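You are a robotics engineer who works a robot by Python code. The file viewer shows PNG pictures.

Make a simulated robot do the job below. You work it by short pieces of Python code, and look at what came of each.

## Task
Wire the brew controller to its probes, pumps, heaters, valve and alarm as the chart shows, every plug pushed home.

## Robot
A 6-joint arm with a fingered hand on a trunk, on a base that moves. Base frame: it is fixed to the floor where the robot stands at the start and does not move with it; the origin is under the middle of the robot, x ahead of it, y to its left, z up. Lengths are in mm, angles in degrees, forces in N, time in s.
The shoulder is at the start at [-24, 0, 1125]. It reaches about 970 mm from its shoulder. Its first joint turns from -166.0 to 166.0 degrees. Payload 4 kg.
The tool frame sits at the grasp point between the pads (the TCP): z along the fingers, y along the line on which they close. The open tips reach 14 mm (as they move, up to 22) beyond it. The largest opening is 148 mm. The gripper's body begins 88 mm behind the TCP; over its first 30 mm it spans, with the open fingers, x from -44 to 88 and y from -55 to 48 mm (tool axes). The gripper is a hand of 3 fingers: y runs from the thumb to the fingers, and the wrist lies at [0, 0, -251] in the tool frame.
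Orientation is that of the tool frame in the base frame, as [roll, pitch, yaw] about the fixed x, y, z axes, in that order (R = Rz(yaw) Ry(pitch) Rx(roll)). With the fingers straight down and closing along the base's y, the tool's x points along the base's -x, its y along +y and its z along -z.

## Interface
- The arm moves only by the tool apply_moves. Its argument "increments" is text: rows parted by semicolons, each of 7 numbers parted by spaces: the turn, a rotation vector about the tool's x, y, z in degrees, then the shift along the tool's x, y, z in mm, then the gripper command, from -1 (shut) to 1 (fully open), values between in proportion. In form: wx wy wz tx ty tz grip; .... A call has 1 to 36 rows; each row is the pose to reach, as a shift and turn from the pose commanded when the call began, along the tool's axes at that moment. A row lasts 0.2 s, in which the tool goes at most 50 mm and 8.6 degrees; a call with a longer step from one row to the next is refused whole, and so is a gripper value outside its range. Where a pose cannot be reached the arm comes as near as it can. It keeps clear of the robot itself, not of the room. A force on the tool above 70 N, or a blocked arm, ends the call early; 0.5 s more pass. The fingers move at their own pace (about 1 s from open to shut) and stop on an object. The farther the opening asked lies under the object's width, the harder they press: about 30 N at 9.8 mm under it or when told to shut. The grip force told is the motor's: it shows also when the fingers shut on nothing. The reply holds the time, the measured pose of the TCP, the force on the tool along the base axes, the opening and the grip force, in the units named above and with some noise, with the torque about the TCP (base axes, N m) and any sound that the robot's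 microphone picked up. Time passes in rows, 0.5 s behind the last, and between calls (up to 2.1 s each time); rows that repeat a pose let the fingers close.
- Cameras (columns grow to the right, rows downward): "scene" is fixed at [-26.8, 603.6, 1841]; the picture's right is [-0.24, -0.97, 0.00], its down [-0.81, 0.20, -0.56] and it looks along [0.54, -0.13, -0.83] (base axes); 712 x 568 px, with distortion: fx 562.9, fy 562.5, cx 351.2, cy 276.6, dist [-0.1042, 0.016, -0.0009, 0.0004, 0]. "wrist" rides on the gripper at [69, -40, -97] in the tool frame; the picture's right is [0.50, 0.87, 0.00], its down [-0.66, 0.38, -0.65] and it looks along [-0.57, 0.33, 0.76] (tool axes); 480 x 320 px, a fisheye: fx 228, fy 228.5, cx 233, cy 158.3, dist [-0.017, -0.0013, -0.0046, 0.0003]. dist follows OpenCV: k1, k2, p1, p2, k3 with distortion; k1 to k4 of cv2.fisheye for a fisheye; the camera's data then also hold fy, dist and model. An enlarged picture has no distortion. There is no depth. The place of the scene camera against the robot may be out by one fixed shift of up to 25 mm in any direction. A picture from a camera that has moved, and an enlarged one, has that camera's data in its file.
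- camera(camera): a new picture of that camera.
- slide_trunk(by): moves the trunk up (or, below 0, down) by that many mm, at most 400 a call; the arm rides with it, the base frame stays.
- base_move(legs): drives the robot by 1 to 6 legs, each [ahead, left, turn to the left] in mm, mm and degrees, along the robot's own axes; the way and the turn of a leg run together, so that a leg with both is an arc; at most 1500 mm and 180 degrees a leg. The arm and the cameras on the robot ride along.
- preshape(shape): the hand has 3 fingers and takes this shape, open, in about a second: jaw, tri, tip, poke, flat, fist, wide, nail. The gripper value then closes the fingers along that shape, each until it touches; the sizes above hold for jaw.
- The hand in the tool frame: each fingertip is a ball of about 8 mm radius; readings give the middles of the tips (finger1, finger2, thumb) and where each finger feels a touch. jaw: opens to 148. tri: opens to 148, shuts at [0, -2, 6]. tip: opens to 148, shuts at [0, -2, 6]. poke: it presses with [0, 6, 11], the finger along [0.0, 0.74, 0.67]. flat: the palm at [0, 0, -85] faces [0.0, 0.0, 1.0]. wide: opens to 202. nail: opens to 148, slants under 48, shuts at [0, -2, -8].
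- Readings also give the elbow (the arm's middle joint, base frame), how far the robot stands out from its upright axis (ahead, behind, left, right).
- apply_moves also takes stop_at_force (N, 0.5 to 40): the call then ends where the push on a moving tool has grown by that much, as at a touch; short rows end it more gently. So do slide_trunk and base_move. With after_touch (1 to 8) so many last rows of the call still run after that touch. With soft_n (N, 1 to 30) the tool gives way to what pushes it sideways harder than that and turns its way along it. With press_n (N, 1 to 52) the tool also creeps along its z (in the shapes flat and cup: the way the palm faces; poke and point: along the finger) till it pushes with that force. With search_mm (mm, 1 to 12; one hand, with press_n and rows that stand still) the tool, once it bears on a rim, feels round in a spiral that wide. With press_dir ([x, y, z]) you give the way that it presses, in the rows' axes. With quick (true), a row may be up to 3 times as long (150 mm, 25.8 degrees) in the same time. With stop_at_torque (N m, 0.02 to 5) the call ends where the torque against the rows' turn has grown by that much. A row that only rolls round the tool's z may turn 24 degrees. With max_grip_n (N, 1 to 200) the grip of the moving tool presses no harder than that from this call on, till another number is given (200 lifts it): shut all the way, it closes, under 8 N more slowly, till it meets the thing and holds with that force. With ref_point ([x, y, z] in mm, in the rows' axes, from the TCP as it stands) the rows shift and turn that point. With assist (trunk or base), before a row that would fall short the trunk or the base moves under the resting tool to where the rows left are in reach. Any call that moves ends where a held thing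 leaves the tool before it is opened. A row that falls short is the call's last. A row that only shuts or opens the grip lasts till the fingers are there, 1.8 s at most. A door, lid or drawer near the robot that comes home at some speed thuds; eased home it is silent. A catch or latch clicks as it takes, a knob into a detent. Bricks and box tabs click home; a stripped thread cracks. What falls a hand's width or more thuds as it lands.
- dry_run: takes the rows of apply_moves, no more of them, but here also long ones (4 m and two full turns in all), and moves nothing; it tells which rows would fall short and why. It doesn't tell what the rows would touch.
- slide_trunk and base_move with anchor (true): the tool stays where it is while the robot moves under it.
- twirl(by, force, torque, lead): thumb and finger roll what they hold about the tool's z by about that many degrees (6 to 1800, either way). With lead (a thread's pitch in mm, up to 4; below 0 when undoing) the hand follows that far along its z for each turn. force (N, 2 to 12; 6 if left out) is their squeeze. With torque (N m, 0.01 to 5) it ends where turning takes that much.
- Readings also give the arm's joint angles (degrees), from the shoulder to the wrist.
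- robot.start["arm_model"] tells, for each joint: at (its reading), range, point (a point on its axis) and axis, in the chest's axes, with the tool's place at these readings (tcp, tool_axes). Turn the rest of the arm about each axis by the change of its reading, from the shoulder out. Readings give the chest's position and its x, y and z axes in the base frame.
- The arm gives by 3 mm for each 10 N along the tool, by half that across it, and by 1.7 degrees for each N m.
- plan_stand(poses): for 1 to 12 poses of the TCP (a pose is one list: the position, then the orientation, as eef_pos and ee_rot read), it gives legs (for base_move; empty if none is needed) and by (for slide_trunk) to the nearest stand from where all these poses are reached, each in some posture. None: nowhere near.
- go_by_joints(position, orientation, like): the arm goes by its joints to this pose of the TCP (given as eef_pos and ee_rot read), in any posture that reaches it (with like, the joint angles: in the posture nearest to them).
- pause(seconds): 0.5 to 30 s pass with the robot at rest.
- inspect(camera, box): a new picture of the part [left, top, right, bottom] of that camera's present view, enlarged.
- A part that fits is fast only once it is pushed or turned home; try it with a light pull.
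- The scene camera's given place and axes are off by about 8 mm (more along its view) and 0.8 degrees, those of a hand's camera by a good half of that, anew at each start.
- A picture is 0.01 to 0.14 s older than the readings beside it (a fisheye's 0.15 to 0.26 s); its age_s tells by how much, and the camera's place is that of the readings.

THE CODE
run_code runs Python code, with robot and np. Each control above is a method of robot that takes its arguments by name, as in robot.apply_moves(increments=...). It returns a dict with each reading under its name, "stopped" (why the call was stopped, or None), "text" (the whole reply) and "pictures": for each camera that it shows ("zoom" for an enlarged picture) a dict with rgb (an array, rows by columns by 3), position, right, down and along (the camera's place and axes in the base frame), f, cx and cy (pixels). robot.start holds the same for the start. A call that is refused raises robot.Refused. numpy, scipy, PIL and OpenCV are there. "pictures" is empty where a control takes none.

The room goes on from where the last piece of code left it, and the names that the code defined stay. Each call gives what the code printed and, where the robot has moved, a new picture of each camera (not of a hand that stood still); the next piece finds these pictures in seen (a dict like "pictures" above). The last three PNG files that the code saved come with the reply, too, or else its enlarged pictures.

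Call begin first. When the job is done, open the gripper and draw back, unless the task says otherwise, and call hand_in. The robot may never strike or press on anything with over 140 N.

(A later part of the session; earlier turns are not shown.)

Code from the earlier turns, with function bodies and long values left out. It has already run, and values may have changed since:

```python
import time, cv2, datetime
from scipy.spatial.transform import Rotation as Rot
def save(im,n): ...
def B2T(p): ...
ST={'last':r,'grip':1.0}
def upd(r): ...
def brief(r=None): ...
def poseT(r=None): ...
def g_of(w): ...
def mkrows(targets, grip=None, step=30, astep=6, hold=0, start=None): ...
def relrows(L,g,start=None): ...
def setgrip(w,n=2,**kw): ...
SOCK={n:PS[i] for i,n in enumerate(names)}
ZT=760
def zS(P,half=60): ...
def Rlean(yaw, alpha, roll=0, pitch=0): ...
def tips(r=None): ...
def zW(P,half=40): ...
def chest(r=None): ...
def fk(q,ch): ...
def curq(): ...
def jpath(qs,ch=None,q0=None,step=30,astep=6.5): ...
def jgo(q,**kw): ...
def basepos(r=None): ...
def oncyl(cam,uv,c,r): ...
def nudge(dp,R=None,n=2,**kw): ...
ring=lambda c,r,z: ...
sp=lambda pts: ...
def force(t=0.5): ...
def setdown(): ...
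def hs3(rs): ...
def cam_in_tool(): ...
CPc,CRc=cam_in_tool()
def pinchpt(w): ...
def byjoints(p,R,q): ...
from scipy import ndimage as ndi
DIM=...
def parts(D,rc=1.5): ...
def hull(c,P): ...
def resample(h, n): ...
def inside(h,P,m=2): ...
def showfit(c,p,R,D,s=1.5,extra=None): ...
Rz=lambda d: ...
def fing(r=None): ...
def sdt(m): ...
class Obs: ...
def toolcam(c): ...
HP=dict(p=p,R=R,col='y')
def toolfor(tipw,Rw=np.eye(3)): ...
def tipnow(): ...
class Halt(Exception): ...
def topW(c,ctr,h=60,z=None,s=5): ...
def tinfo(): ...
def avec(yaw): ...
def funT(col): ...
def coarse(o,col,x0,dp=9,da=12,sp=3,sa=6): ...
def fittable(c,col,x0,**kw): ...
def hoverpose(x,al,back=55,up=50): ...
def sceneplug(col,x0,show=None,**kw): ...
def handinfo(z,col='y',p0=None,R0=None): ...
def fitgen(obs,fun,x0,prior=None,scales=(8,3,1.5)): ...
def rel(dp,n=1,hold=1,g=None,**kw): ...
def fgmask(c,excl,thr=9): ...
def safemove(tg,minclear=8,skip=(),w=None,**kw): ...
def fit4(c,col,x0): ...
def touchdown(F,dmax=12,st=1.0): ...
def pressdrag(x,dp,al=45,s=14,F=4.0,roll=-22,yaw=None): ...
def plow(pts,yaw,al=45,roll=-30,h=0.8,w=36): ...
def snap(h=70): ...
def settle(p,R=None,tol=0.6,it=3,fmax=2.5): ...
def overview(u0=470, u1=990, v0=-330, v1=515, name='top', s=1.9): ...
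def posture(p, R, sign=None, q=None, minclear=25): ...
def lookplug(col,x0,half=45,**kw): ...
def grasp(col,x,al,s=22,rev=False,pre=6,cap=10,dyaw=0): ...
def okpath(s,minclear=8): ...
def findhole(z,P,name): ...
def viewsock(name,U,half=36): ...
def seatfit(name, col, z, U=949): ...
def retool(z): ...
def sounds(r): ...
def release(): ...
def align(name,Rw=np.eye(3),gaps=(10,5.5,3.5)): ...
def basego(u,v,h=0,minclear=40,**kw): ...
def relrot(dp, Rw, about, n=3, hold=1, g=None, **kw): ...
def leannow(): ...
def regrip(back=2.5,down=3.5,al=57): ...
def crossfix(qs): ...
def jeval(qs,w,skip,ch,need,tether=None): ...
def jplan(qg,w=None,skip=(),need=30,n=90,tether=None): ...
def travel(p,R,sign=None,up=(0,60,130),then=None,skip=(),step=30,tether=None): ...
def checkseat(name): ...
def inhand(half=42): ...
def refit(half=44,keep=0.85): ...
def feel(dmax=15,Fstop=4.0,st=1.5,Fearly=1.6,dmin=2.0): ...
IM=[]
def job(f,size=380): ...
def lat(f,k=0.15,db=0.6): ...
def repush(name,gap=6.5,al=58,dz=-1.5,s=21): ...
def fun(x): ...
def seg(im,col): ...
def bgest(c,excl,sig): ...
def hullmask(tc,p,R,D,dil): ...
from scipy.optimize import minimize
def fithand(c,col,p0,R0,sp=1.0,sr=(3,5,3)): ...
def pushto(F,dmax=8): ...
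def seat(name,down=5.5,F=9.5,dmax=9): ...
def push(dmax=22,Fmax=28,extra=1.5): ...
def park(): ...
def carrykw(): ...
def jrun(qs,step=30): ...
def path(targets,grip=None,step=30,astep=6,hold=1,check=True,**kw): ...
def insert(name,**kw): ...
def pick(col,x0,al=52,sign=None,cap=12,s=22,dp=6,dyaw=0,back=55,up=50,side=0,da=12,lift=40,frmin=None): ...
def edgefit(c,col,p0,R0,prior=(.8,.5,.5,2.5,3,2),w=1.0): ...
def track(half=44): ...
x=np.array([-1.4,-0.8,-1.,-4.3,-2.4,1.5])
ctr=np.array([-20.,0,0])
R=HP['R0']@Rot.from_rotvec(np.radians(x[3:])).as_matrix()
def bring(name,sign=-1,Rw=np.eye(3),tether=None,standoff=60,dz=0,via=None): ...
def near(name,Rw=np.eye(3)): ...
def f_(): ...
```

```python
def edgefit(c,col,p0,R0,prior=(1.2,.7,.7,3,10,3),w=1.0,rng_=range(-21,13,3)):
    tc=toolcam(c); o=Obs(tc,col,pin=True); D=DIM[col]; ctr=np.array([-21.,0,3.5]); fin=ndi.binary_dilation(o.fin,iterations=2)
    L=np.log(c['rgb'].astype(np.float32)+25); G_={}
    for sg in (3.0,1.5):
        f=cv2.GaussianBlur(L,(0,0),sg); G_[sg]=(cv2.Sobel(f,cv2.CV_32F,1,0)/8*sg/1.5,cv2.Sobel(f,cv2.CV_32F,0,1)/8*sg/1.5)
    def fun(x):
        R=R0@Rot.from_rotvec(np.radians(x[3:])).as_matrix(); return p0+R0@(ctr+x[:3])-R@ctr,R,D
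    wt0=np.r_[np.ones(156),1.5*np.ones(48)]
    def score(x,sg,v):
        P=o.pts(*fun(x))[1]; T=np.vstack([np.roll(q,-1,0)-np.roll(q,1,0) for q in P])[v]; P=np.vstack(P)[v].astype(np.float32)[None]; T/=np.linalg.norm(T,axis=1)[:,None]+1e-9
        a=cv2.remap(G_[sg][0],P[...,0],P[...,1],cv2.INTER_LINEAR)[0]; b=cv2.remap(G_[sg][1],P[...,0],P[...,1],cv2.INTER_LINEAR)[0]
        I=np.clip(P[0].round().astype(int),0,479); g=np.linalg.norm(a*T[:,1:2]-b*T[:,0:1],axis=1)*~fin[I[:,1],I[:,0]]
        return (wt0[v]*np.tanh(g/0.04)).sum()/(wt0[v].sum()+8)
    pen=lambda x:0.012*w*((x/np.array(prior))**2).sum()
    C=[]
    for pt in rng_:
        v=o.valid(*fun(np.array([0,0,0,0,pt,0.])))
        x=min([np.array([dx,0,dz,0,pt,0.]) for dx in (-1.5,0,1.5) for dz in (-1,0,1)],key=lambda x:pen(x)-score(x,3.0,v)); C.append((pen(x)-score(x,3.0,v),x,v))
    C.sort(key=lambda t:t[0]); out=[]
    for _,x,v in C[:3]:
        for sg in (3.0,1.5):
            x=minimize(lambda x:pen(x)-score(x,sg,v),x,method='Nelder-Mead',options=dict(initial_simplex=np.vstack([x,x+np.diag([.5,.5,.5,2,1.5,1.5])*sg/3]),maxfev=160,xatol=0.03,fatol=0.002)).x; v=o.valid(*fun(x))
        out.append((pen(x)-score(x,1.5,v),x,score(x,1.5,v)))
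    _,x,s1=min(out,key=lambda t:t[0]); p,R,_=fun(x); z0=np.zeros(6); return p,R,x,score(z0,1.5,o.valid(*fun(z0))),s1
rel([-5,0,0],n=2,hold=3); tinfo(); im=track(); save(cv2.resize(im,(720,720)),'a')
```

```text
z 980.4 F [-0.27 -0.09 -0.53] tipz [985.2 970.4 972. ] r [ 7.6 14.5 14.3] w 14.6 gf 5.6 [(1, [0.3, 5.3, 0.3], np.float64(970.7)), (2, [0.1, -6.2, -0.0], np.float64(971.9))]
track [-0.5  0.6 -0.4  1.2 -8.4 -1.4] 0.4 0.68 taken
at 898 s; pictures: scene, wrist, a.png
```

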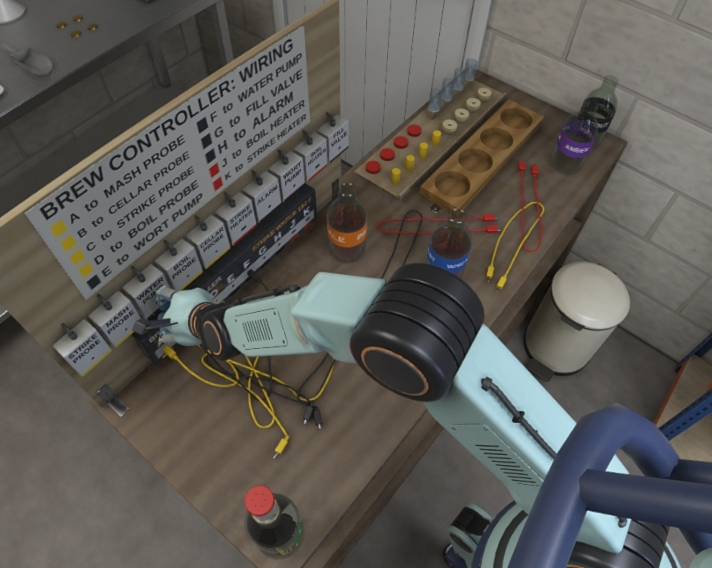

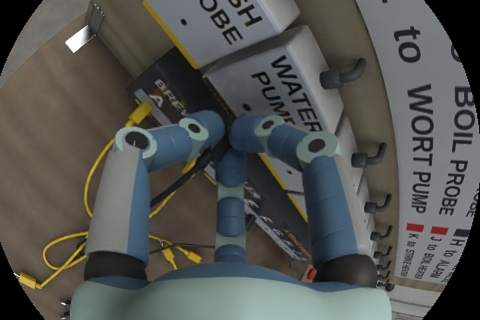

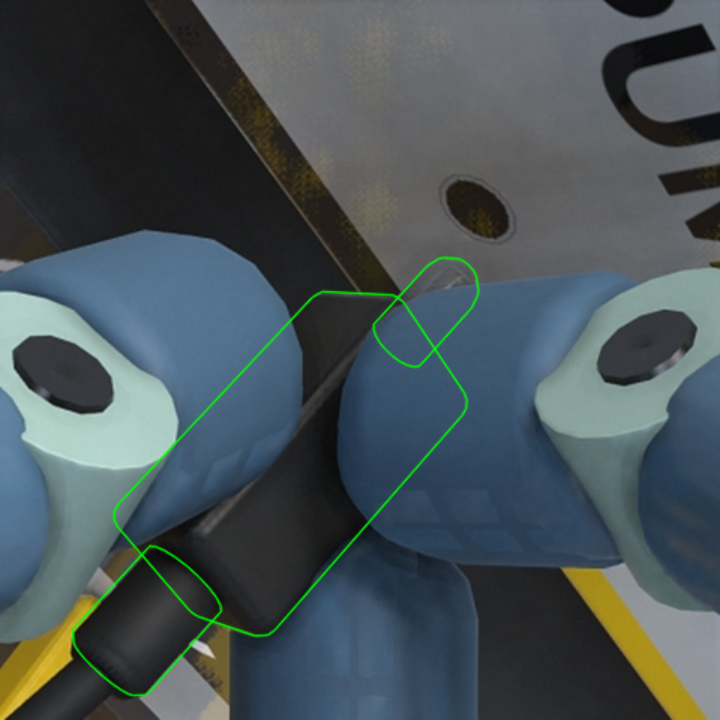

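```python
def Rwfor(amin=49):
    a_in=np.degrees(np.arcsin(HP['R'][2,0])); d=np.clip(amin-a_in,0,6); print('lean in hand %.0f, nose up %.0f'%(a_in,d))
    return Rot.from_euler('y',-d,degrees=True).as_matrix()
def near(name,Rw=None,first=True):
    S=SOCK[name]+ST.get('off',0); S[0]=ST.get('U',949.); R0=np.eye(3) if Rw is None else Rw
    if first:
        pp,Rt=toolfor(S-[(18 if len(name)>1 else 45),0,0],R0); safemove([(pp,Rt)],step=15,minclear=2); IM.append(track())
    pp,Rt=toolfor(S-[11,0,0],Rwfor() if Rw is None else Rw); safemove([(pp,Rt)],step=8,astep=2,minclear=0); print('J',curq())
    IM.append(align(name)[60:540,60:540])
def finish(name):
    if not feel(dmin=2.0 if HP['col']=='y' else 1.0):
        IM.append(viewsock(name,ST.get('U',949.))[1][60:540,60:540]); raise Halt('pin not in')
    seat(name)
def insert(name,**kw):
    bring(name,**kw); near(name,Rw=kw.get('Rw')); finish(name)
job(lambda:(near('WATER PUMP',first=False),finish('WATER PUMP')))
```

```text
lean in hand 44, nose up 5
J [-8.1 37.5  0.  90.8 50.5 -7.5 16.2]
hole [949.   305.5  967.78] size [6.75 6.5 ] tip [938.36 305.11 966.36] tip-hole [-10.64  -0.39  -1.42]
hole [949.   306.89 968.14] size [6.75 6.5 ] tip [943.27 307.78 968.76] tip-hole [-5.73  0.89  0.61]
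hole [949.   305.57 965.97] size [6.88 6.62] tip [943.41 307.3  968.26] tip-hole [-5.59  1.72  2.28]
   feel -3.0: -0.2 -0.3 -0.0 | -1.5: -0.6 -0.4 -0.0 | -0.0: -0.2 -0.4 0.4 | 1.5: -0.7 -0.3 -0.1 | 3.0: -2.3 -0.4 -0.2 | 4.5: -2.1 -0.6 -0.6 | 6.0: -3.0 -0.6 -0.5 | 7.5: -4.6 -0.2 0.2
   pushto 1.5: -5.2 -0.2 0.1  | 3.0: -7.4 -0.5 0.1  | 4.5: -9.0 -0.3 0.7  | 6.0: -11.3 -0.5 0.9 
   z 974.7 F [ 0.17 -0.02  1.79] tipz [977.9 966.8 968.1] r [ 3.6 13.4 11.8] w 15.7 gf 30.1 [(0, [5.2, -1.6, -7.3], np.float64(970.6)), (1, [1.8, 4.2, 0.8], np.float64(967.6)), (2, [0.1, -4.1, -0.1], np.float64(967.9))]
   push 3: -4.3 -0.8 3.9  | 6: -8.3 -1.1 3.9  | 9: -8.4 -1.3 4.8  | 12: -10.9 -1.3 4.5 snap | 13.5: -14.4 -1.2 5.9 
t 933.5 T-pos [ 878.01  307.91 1018.8 ] F [-0.12  0.08  0.2 ] w 25.4 gf 0.0 stop None J [-8.8, 30.4, 0.0, 102.7, 21.7, -18.9, 45.0]
at 933 s; pictures: scene, wrist, a.png
```

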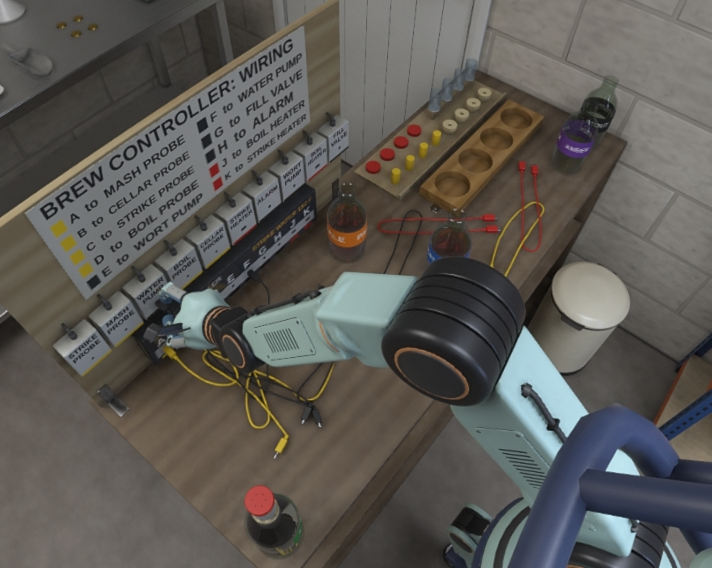

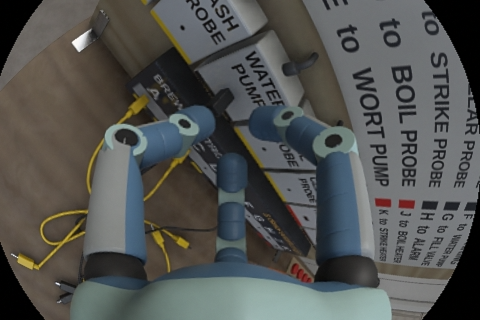

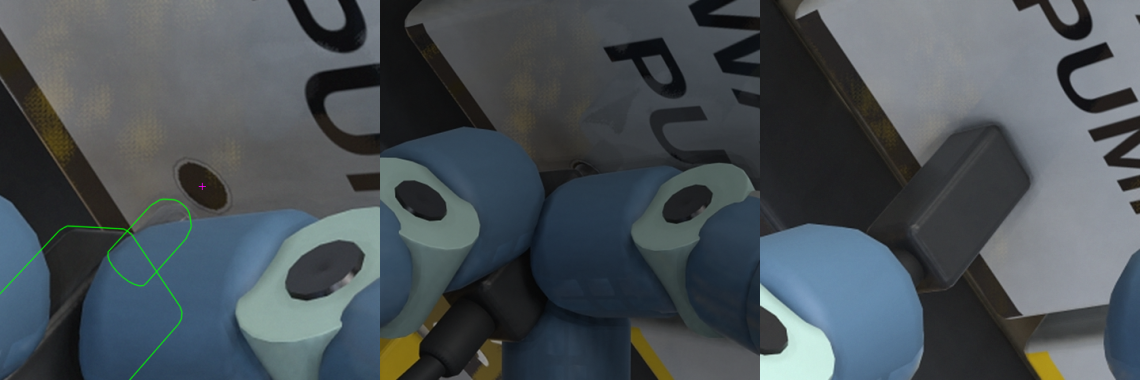

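```python
park(); overview(v0=-110,v1=450,u0=540,s=2.0)
```

```text
at 938 s; pictures: scene, wrist, top.png
```

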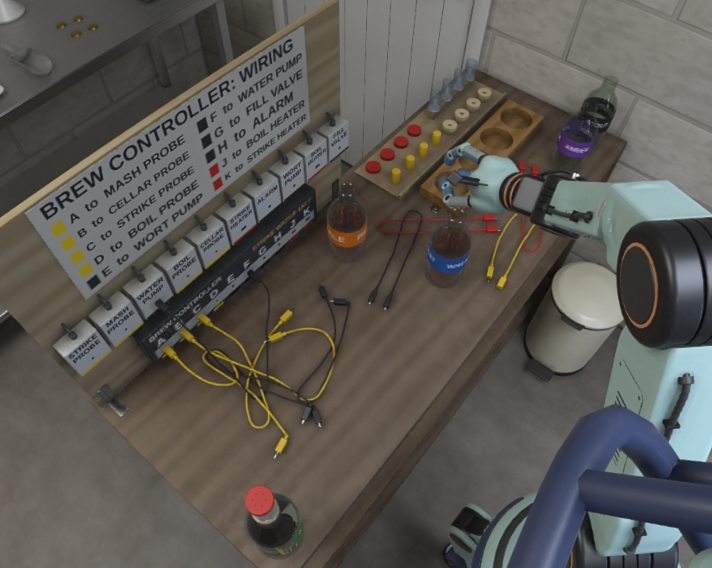

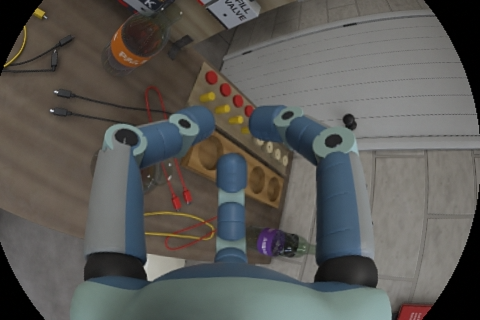

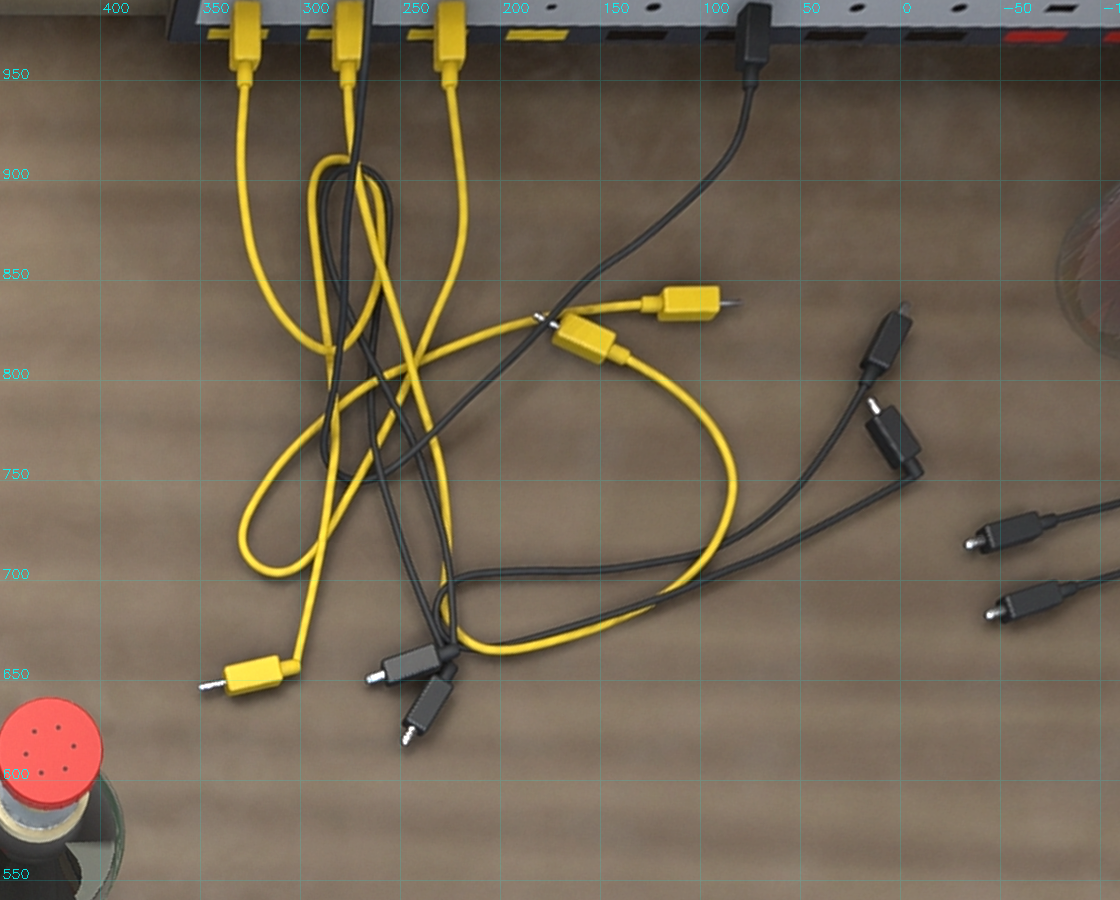

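```python
ims=[np.clip(zS(p,34)['rgb']*1.6,0,255).astype(np.uint8) for p in ([880,280,770],[790,270,765],[680,240,765])]
save(np.hstack([cv2.resize(i,(660,529)) for i in ims]),'a')
```

```text
at 938 s; pictures: a.png
```

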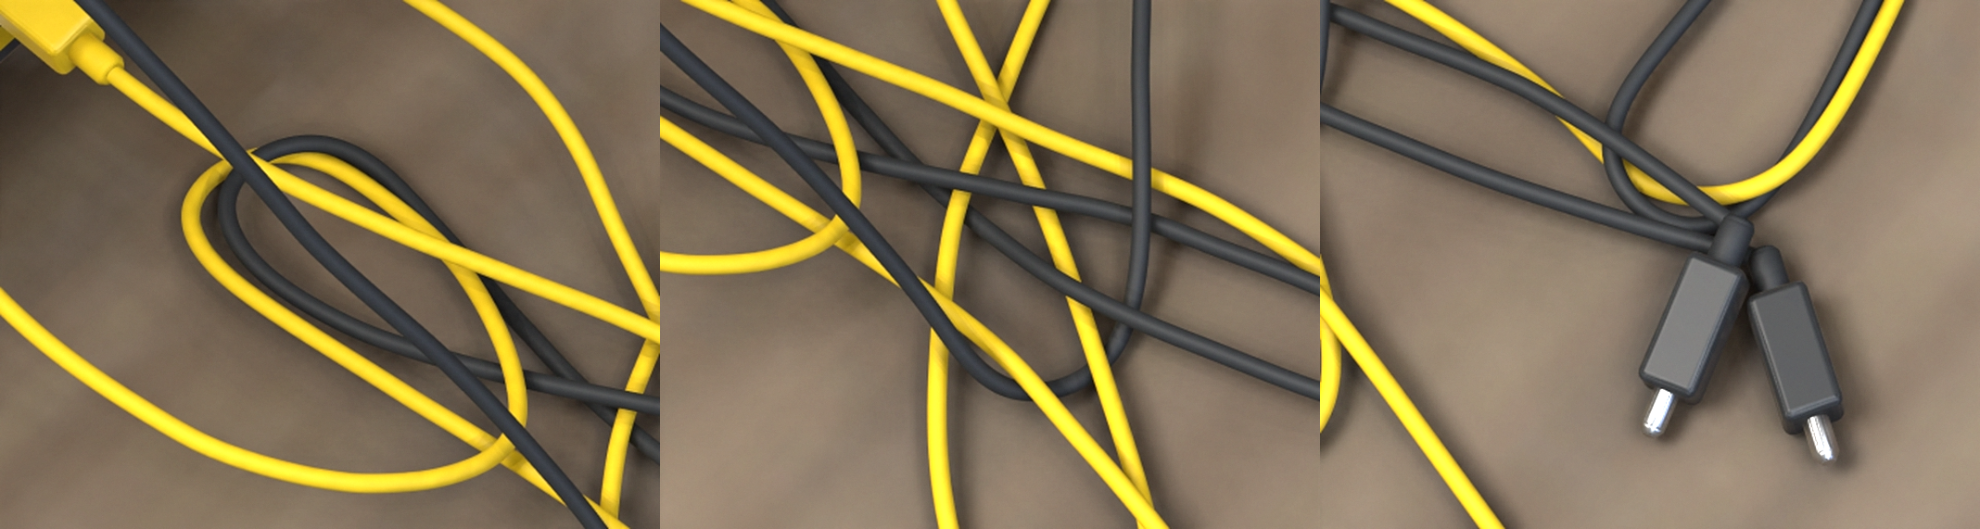

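```python
def grasp(col,x,al,s=22,rev=False,pre=6,cap=10,dyaw=0,w0=None):
    W=DIM[col]['W']; wn=25+(W-13)/0.866; w0=w0 or wn; a=avec(x[2]); Rg=Rlean(x[2]+dyaw+(180 if rev else 0),al); setgrip(w0,3,max_grip_n=cap)
    pg=np.r_[x[:2],ZT+9.3]-a*s-Rg@pinchpt(w0)
    safemove([(pg+[0,0,25],Rg)],minclear=0); settle(pg+[0,0,15],Rg)
    for dz in (-6,-4):
        r=rel([0,0,dz],n=2,hold=3); f=B2T(r['mean force'])
        if f[2]>2.5: tinfo(); IM.append(inhand(60)['rgb']); raise Halt('early contact')
    touchdown(pre,dmax=14,st=1.3); tinfo()
    if tips()[1:,2].mean()>ZT+12.3: IM.append(inhand(60)['rgb']); raise Halt('too high')
    closeon(col,al)
def closeon(col,al):
    sa=np.sin(np.radians(al)); wn=25+(DIM[col]['W']-13)/0.866
    for dw,dz in ((-4,-0.9*sa),(-8,-0.9*sa)):
        for k in range(2):
            try: rel([0,0,dz if k==0 else 0],g=g_of(wn+dw),hold=3); break
            except Halt as e: print('note:',e)
    try: rel([0,0,-0.5*sa],g=-1,hold=4)
    except Halt as e: print('note:',e); setgrip(0,3)
    tinfo()
def hovercam(x,Rg,dist=185):
    return np.r_[x[:2],ZT+6]-avec(x[2])*14-Rg@(CPc+Rot.from_rotvec(CRc[:,0]*0.17).apply(CRc[:,2])*dist)
def lift(col,x0,al=15,s=18,rev=True,w0=None,dp=6,da=12,cap=6,side=0,frmin=0.45):
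    x0=np.array(x0,float); Rg=Rlean(x0[2]+(180 if rev else 0),al); setgrip(70); ph=hovercam(x0,Rg); ph[2]=max(ph[2],ZT+70)
    travel(ph,Rg,then=[(np.r_[x0[:2],ZT+16],Rg)]); x,fr,im=lookplug(col,x0,dp=dp,da=da); IM.append(im)
    if fr<frmin: raise Halt('poor fit')
    a=avec(x[2]); grasp(col,x+np.r_[side*np.array([-a[1],a[0]]),0],al,s=s,rev=rev,pre=4,cap=cap,w0=w0); rel([0,0,22],n=4,hold=2); IM.append(inhand(60)['rgb']); ST['x']=x
    if ST['last']['grip_width']<8: raise Halt('not held')
def putdown(uv,dyaw,z=None,via=()):
    p,R=poseT(); pin=p+R@pinchpt(16); Rn=Rz(dyaw)@R; z=pin[2] if z is None else z; ST['carry']=True
    try:
        n=len(via)+1; tg=[]
        for i,w in enumerate(list(via)+[list(uv)+[z]]):
            Ri=Rz(dyaw*(i+1)/n)@R; tg.append((np.array(w,float)-Ri@pinchpt(16),Ri))
        safemove(tg,step=15,astep=5); safemove([(np.r_[uv,ZT+9.3+7]-Rn@pinchpt(16),Rn)],minclear=0,step=10)
    finally: ST['carry']=False
    touchdown(1.5,dmax=14,st=1.5); dw=ST['last']['grip_width']; setgrip(dw+6,3); setgrip(dw+14,2); rel([0,0,45],n=4); setgrip(70); force(); IM.append(inhand(85)['rgb'])
job(lambda:(lift('k',[627,243,152],al=30,s=7,w0=23,dp=3,side=1),putdown([575,200],25)))
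```

```text
wrist fit [625.3  244.35 148.49] 0.78 0.85 119
   z 778.8 F [0.09 0.45 5.7 ] tipz [785.1 767.8 769.2] r [20.1 19.7 18.2] w 21.4 gf 0.1 [(2, [-0.4, -1.3, -10.7], np.float64(758.4))]
   z 778.3 F [-0.16 -0.1   5.2 ] tipz [781.4 771.  770.1] r [10.6 13.4 14.2] w 17.0 gf 6.3 [(0, [4.5, 0.3, -9.3], np.float64(772.1)), (1, [2.0, 5.3, -0.4], np.float64(770.6)), (2, [-1.6, -3.1, -2.9], np.float64(767.2))]
t 975.2 T-pos [578.88 199.13 823.1 ] F [ 0.03  0.13 -0.01] w 69.5 gf 0.1 stop None J [2.0, 32.7, 0.0, 142.8, 4.3, -32.8, 60.7]
at 975 s; pictures: scene, wrist, a.png
```

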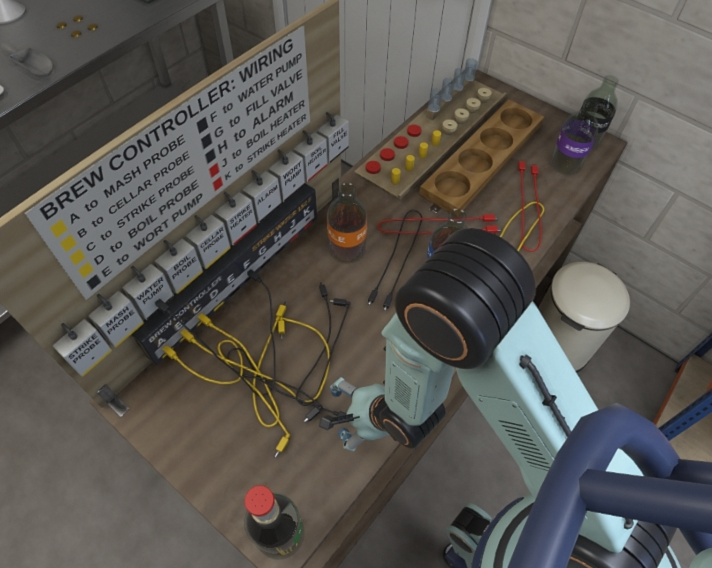

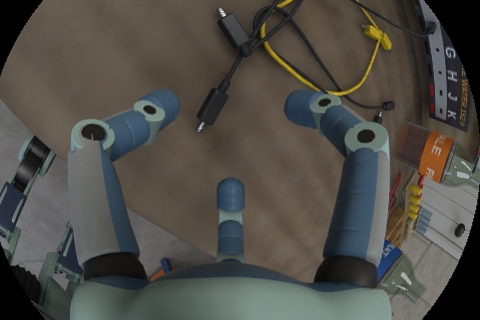

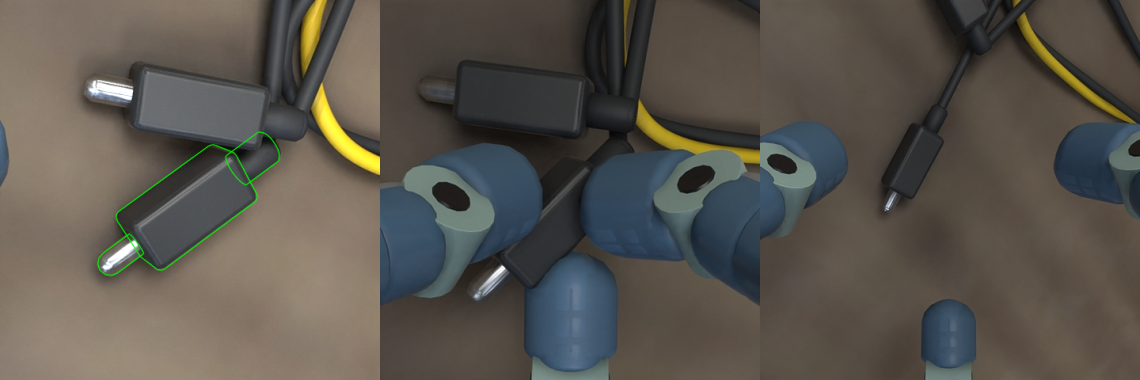

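```python
import inspect
park(); overview(); brief()
```

```text
t 980.2 T-pos [ 640.8  -153.95 1132.3 ] F [-0.56 -0.08  0.2 ] w 69.5 gf 0.0 stop None J [50.4, 10.7, 0.0, 119.8, -65.8, -31.9, 111.5]
at 980 s; pictures: scene, wrist, top.png
```

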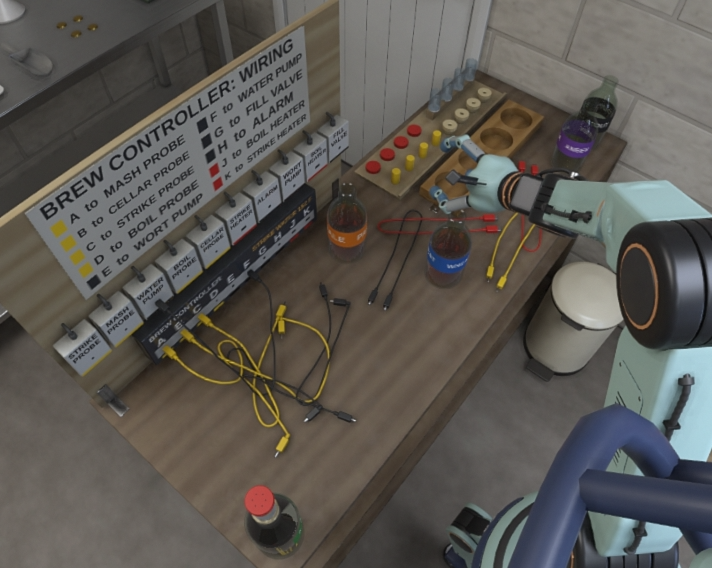

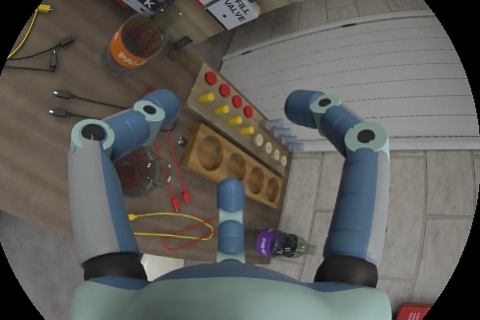

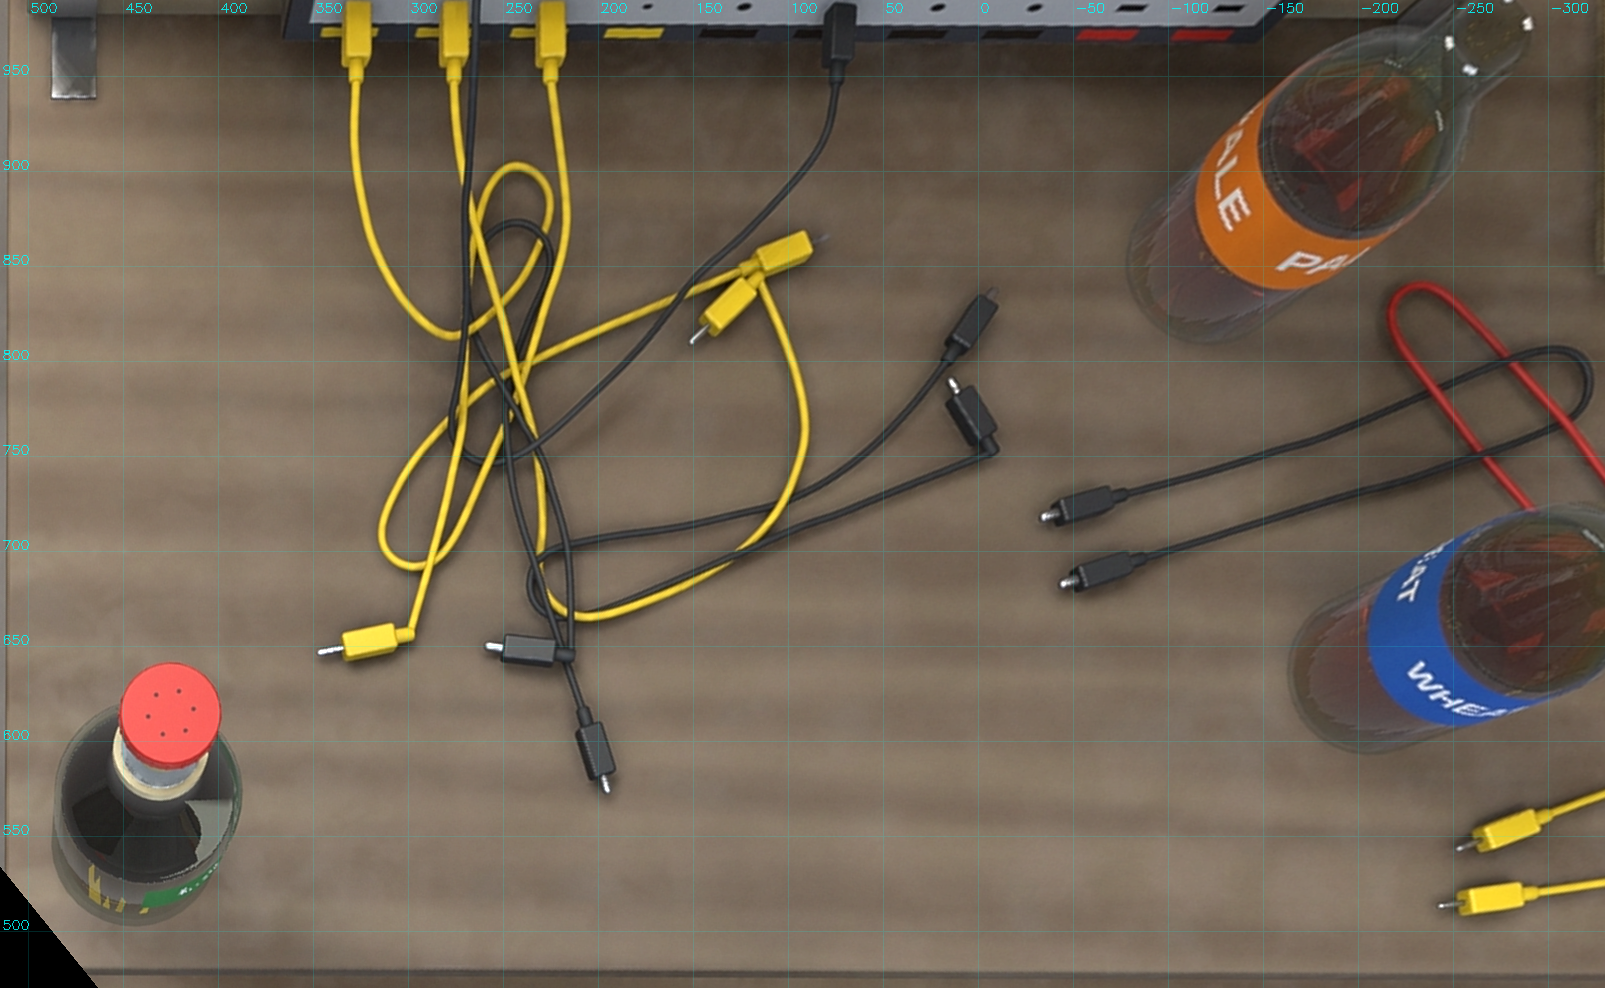

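```python
a=zS([790,250,ZT],45)['rgb']; b=zS([835,120,ZT],28)['rgb']; c=zS([660,225,ZT],32)['rgb']
print(a.shape)
f=lambda i: np.clip(cv2.resize(i,(660,660),interpolation=cv2.INTER_CUBIC)*1.45,0,255).astype(np.uint8)
save(np.hstack([f(a),f(b),f(c)]),'a')
```

```text
(571, 712, 3)
at 980 s; pictures: a.png
```

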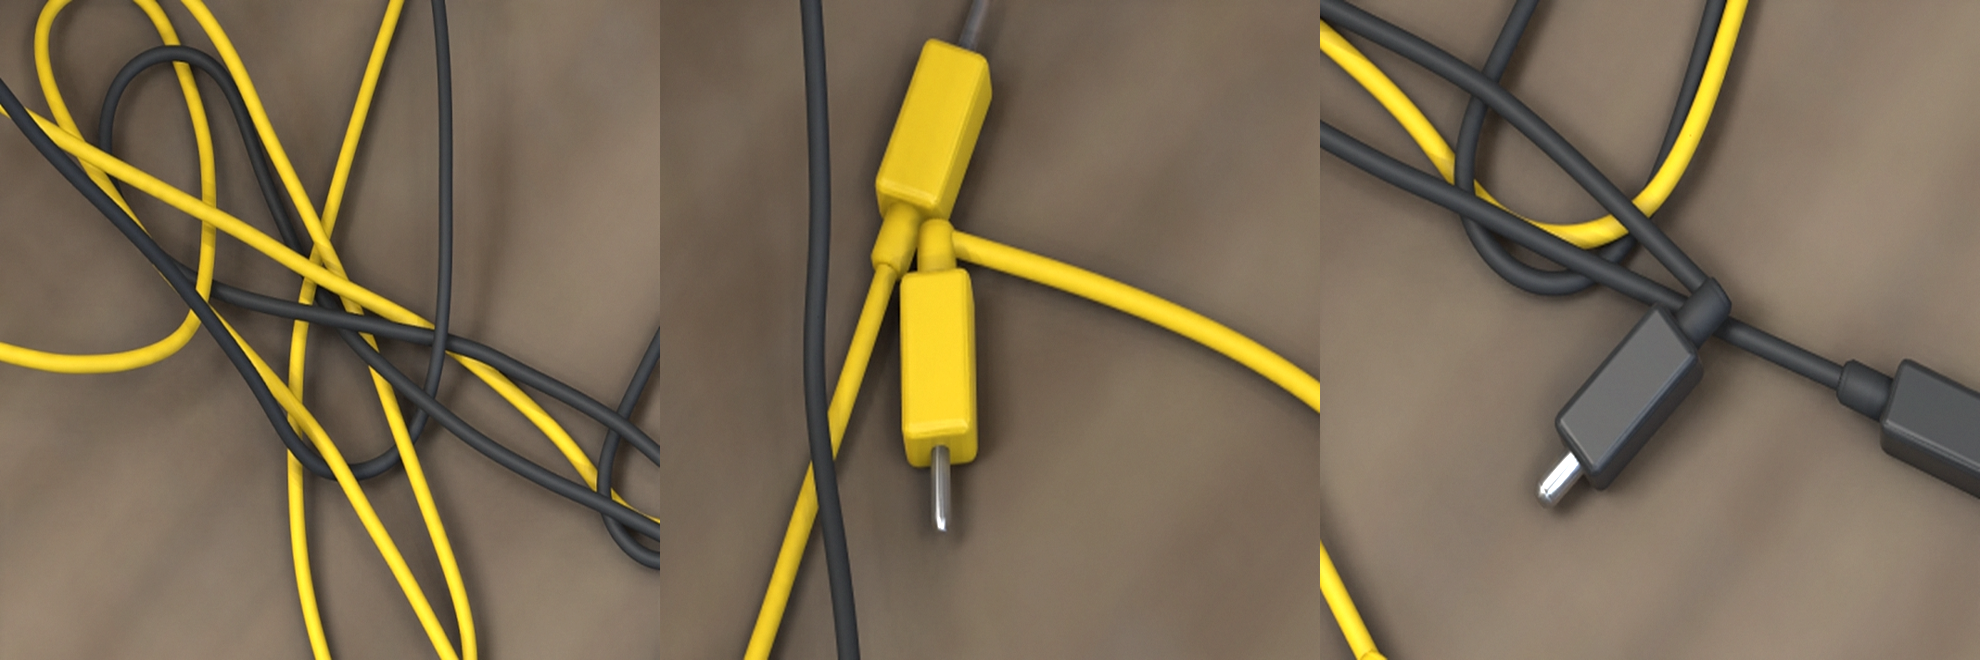

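```python
xa=sceneplug('k',[650,251,88],dp=8,da=15)
def f():
    ph,pg,Rg=hoverpose(xa,52,55,50); setgrip(70); travel(ph,Rg,sign=None,then=[(pg,Rg)])
    x,fr,im=lookplug('k',xa); IM.append(im); ST['x']=x
    IM.append(np.clip(zW(np.r_[x[:2],ZT+6]-avec(x[2])*25,70)['rgb']*1.3,0,255).astype(np.uint8))
job(f,600)
```

```text
scene fit [648.93 250.25  83.59] 0.43 0.76 121
wrist fit [651.28 253.97  83.93] 0.77 0.77 115
t 985.3 T-pos [638.94 175.88 832.5 ] F [ 0.11 -0.3  -0.3 ] w 69.5 gf 0.0 stop None J [27.9, 52.2, 0.0, 97.3, -122.4, -66.2, 83.4]
at 985 s; pictures: scene, wrist, a.png
```

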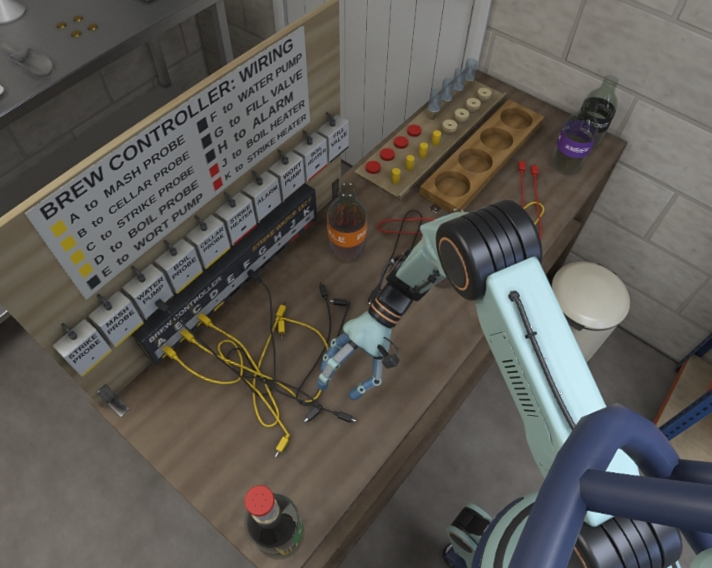

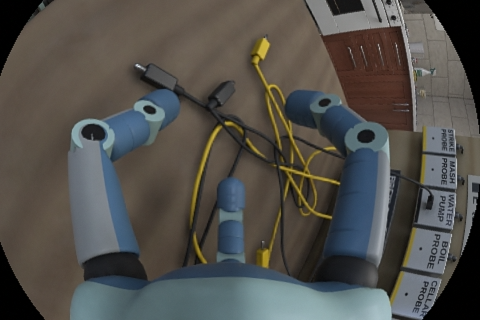

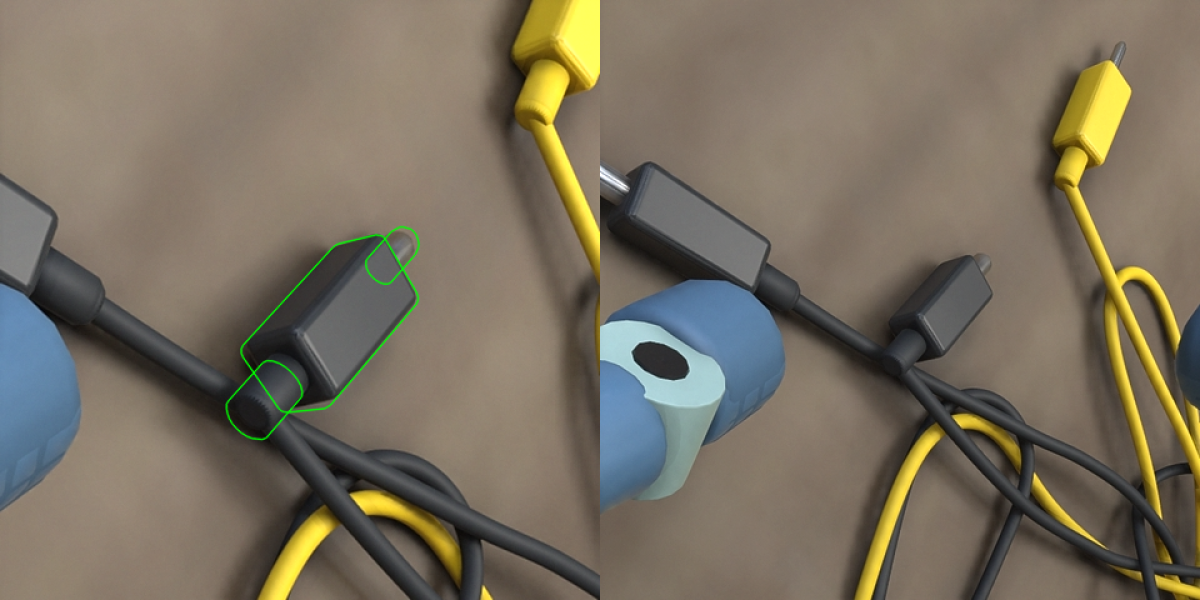

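```python
x2=sceneplug('y',[646,334,100],dp=8,da=15)
job(lambda:(pick('y',x2,sign=None), insert('MASH PROBE')))
```

```text
scene fit [648.94 334.96 101.67] 0.5 0.98 126
wrist fit [650.04 335.69 101.37] 0.37 0.98 117
   z 781.3 F [-0.07  0.59  7.08] tipz [794.5 769.1 770.7] r [20.7 20.5 20. ] w 25.4 gf 0.0 [(2, [0.5, 5.3, -9.9], np.float64(760.8))]
   z 777.5 F [-0.72 -0.62  2.37] tipz [782.4 771.4 769.3] r [ 7.2 13.9 13.1] w 14.9 gf 5.7 [(1, [-6.1, -1.1, -1.1], np.float64(770.2)), (2, [3.4, 2.3, -1.9], np.float64(767.4))]
hand fit [ 2.1 -0.5  1.4 -6.8  1.6  4.1] 0.69 0.82 77 fingers [[-16.2, 0.0, 16.0], [-22.6, -10.3, 3.9], [-22.1, 14.4, 3.4]] tip px [  4. -21.] taken
cable force [-0.11  0.26 -0.39]
track [ 0.  -0.   0.2 -0.1 -0.9  0.2] 0.68 0.89 taken
lean in hand 53, nose up 0
J [-15.9  38.8   0.   91.5  54.6 -16.5  22.7]
hole [949.   381.1  966.03] size [4.62 4.5 ] tip [938.06 379.56 965.54] tip-hole [-10.94  -1.54  -0.48]
hole [949.   380.95 965.99] size [4.62 4.5 ] tip [943.29 380.56 966.37] tip-hole [-5.71 -0.39  0.38]
hole [949.   380.17 966.08] size [4.75 4.5 ] tip [945.55 380.23 966.07] tip-hole [-3.45  0.05 -0.01]
   feel -1.9: -0.4 0.3 0.2 | -0.4: -0.6 0.2 -0.1 | 1.1: -0.9 0.0 0.6 | 2.6: -2.0 0.5 0.5
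no hole found
HALT pin not in
t 1033.2 T-pos [914.1  383.08 978.7 ] F [-0.3  -0.49 -0.8 ] w 13.7 gf 5.1 stop None J [-15.7, 40.4, 0.0, 88.0, 60.0, -15.3, 17.0]
at 1034 s; pictures: scene, wrist, a.png
```

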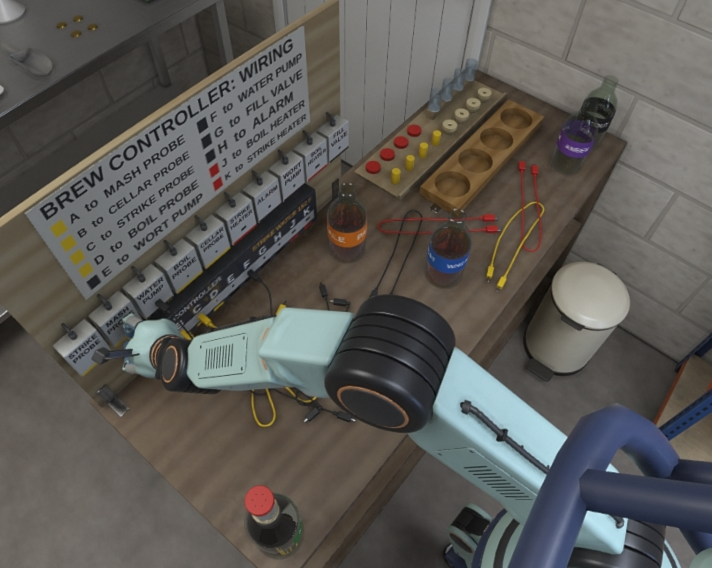

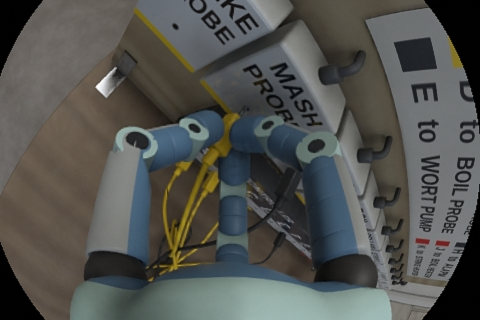

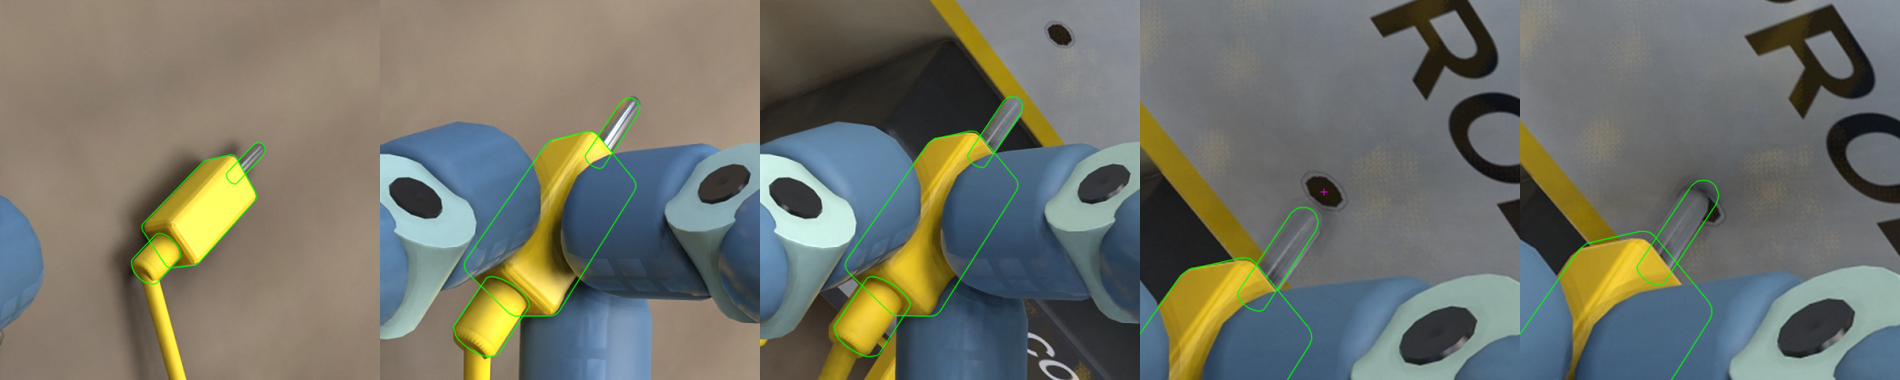

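```python
print(force()); z=zW(tipnow(),14); save(np.clip(cv2.resize(z['rgb'],(700,700))*1.6,0,255).astype(np.uint8),'a'); print(tipnow(), ST['H'])
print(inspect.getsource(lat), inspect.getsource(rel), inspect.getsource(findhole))
```

```text
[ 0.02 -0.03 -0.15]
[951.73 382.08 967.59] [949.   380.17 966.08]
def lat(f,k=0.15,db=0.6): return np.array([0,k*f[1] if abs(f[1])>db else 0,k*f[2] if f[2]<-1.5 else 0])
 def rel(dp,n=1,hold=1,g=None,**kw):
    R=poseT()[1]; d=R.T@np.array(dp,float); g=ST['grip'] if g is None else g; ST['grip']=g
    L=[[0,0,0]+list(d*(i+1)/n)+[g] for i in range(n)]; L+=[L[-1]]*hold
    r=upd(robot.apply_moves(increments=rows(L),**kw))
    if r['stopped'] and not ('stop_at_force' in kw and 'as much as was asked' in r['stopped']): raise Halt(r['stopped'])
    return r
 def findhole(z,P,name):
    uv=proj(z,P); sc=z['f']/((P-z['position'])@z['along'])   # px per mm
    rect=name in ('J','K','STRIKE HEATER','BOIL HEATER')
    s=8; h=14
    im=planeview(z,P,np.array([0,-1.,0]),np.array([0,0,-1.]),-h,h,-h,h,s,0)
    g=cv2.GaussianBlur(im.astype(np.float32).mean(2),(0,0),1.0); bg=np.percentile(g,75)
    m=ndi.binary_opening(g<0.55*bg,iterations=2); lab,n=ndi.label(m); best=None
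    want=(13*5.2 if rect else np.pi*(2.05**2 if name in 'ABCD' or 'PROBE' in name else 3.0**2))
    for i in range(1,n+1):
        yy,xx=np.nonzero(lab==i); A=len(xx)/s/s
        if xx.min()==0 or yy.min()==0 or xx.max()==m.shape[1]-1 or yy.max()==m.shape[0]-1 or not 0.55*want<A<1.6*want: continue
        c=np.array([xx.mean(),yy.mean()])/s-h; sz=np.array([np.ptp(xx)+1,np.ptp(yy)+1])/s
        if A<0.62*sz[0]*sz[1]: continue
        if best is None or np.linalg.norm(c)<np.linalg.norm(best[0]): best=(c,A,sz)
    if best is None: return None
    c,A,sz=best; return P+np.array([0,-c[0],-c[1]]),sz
at 1034 s; pictures: scene, wrist, a.png
```

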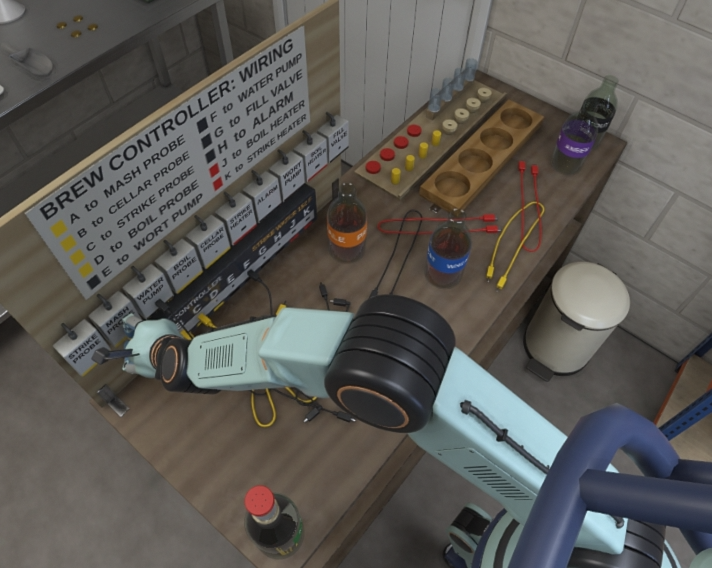

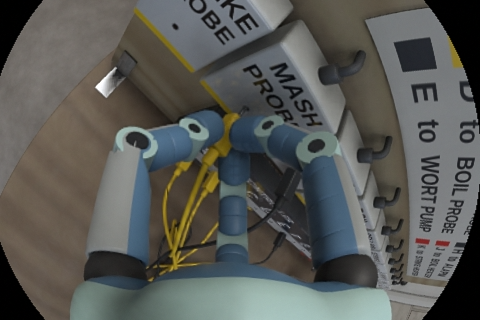

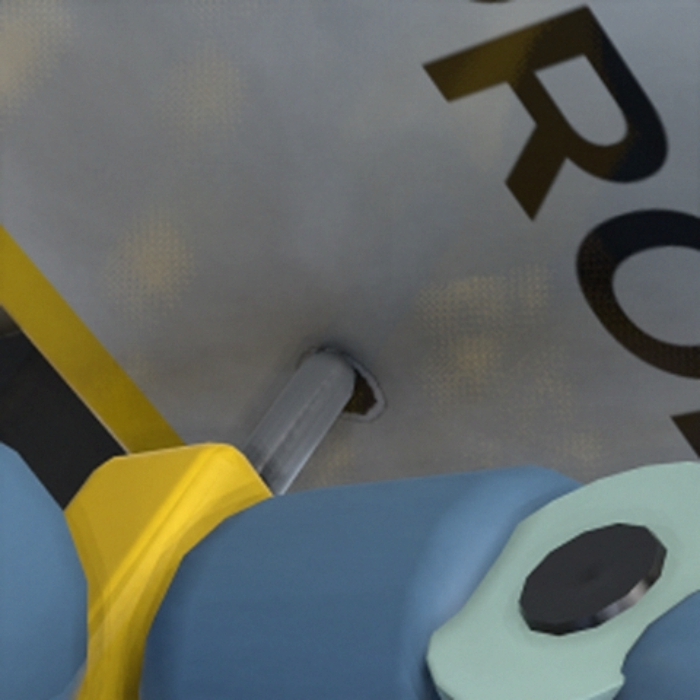

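```python
def f():
    rel([-1.5,0,0],hold=2); rel([0,-1.1,-0.7],hold=3); print(tipnow())
    IM.append(np.clip(zW(tipnow(),14)['rgb']*1.6,0,255).astype(np.uint8))
    for k in range(3):
        r=rel([1.5,0,0],hold=3); print(tipnow(),B2T(r['mean force']))
        IM.append(np.clip(zW(tipnow(),14)['rgb']*1.6,0,255).astype(np.uint8))
        if B2T(r['mean force'])[0]<-2: break
job(f,480)
```

```text
[949.1  380.46 965.67]
[950.86 380.76 965.55] [ 0.42  0.3  -0.26]
[952.94 380.18 965.35] [-0.19 -0.62 -0.14]
[955.36 380.23 963.65] [-1.4  -0.28 -0.11]
t 1039.5 T-pos [917.69 381.36 974.8 ] F [-1.4  -0.28 -0.11] w 13.0 gf 6.7 stop None J [-15.6, 40.9, 0.0, 87.3, 60.2, -15.1, 16.8]
at 1039 s; pictures: scene, wrist, a.png
```

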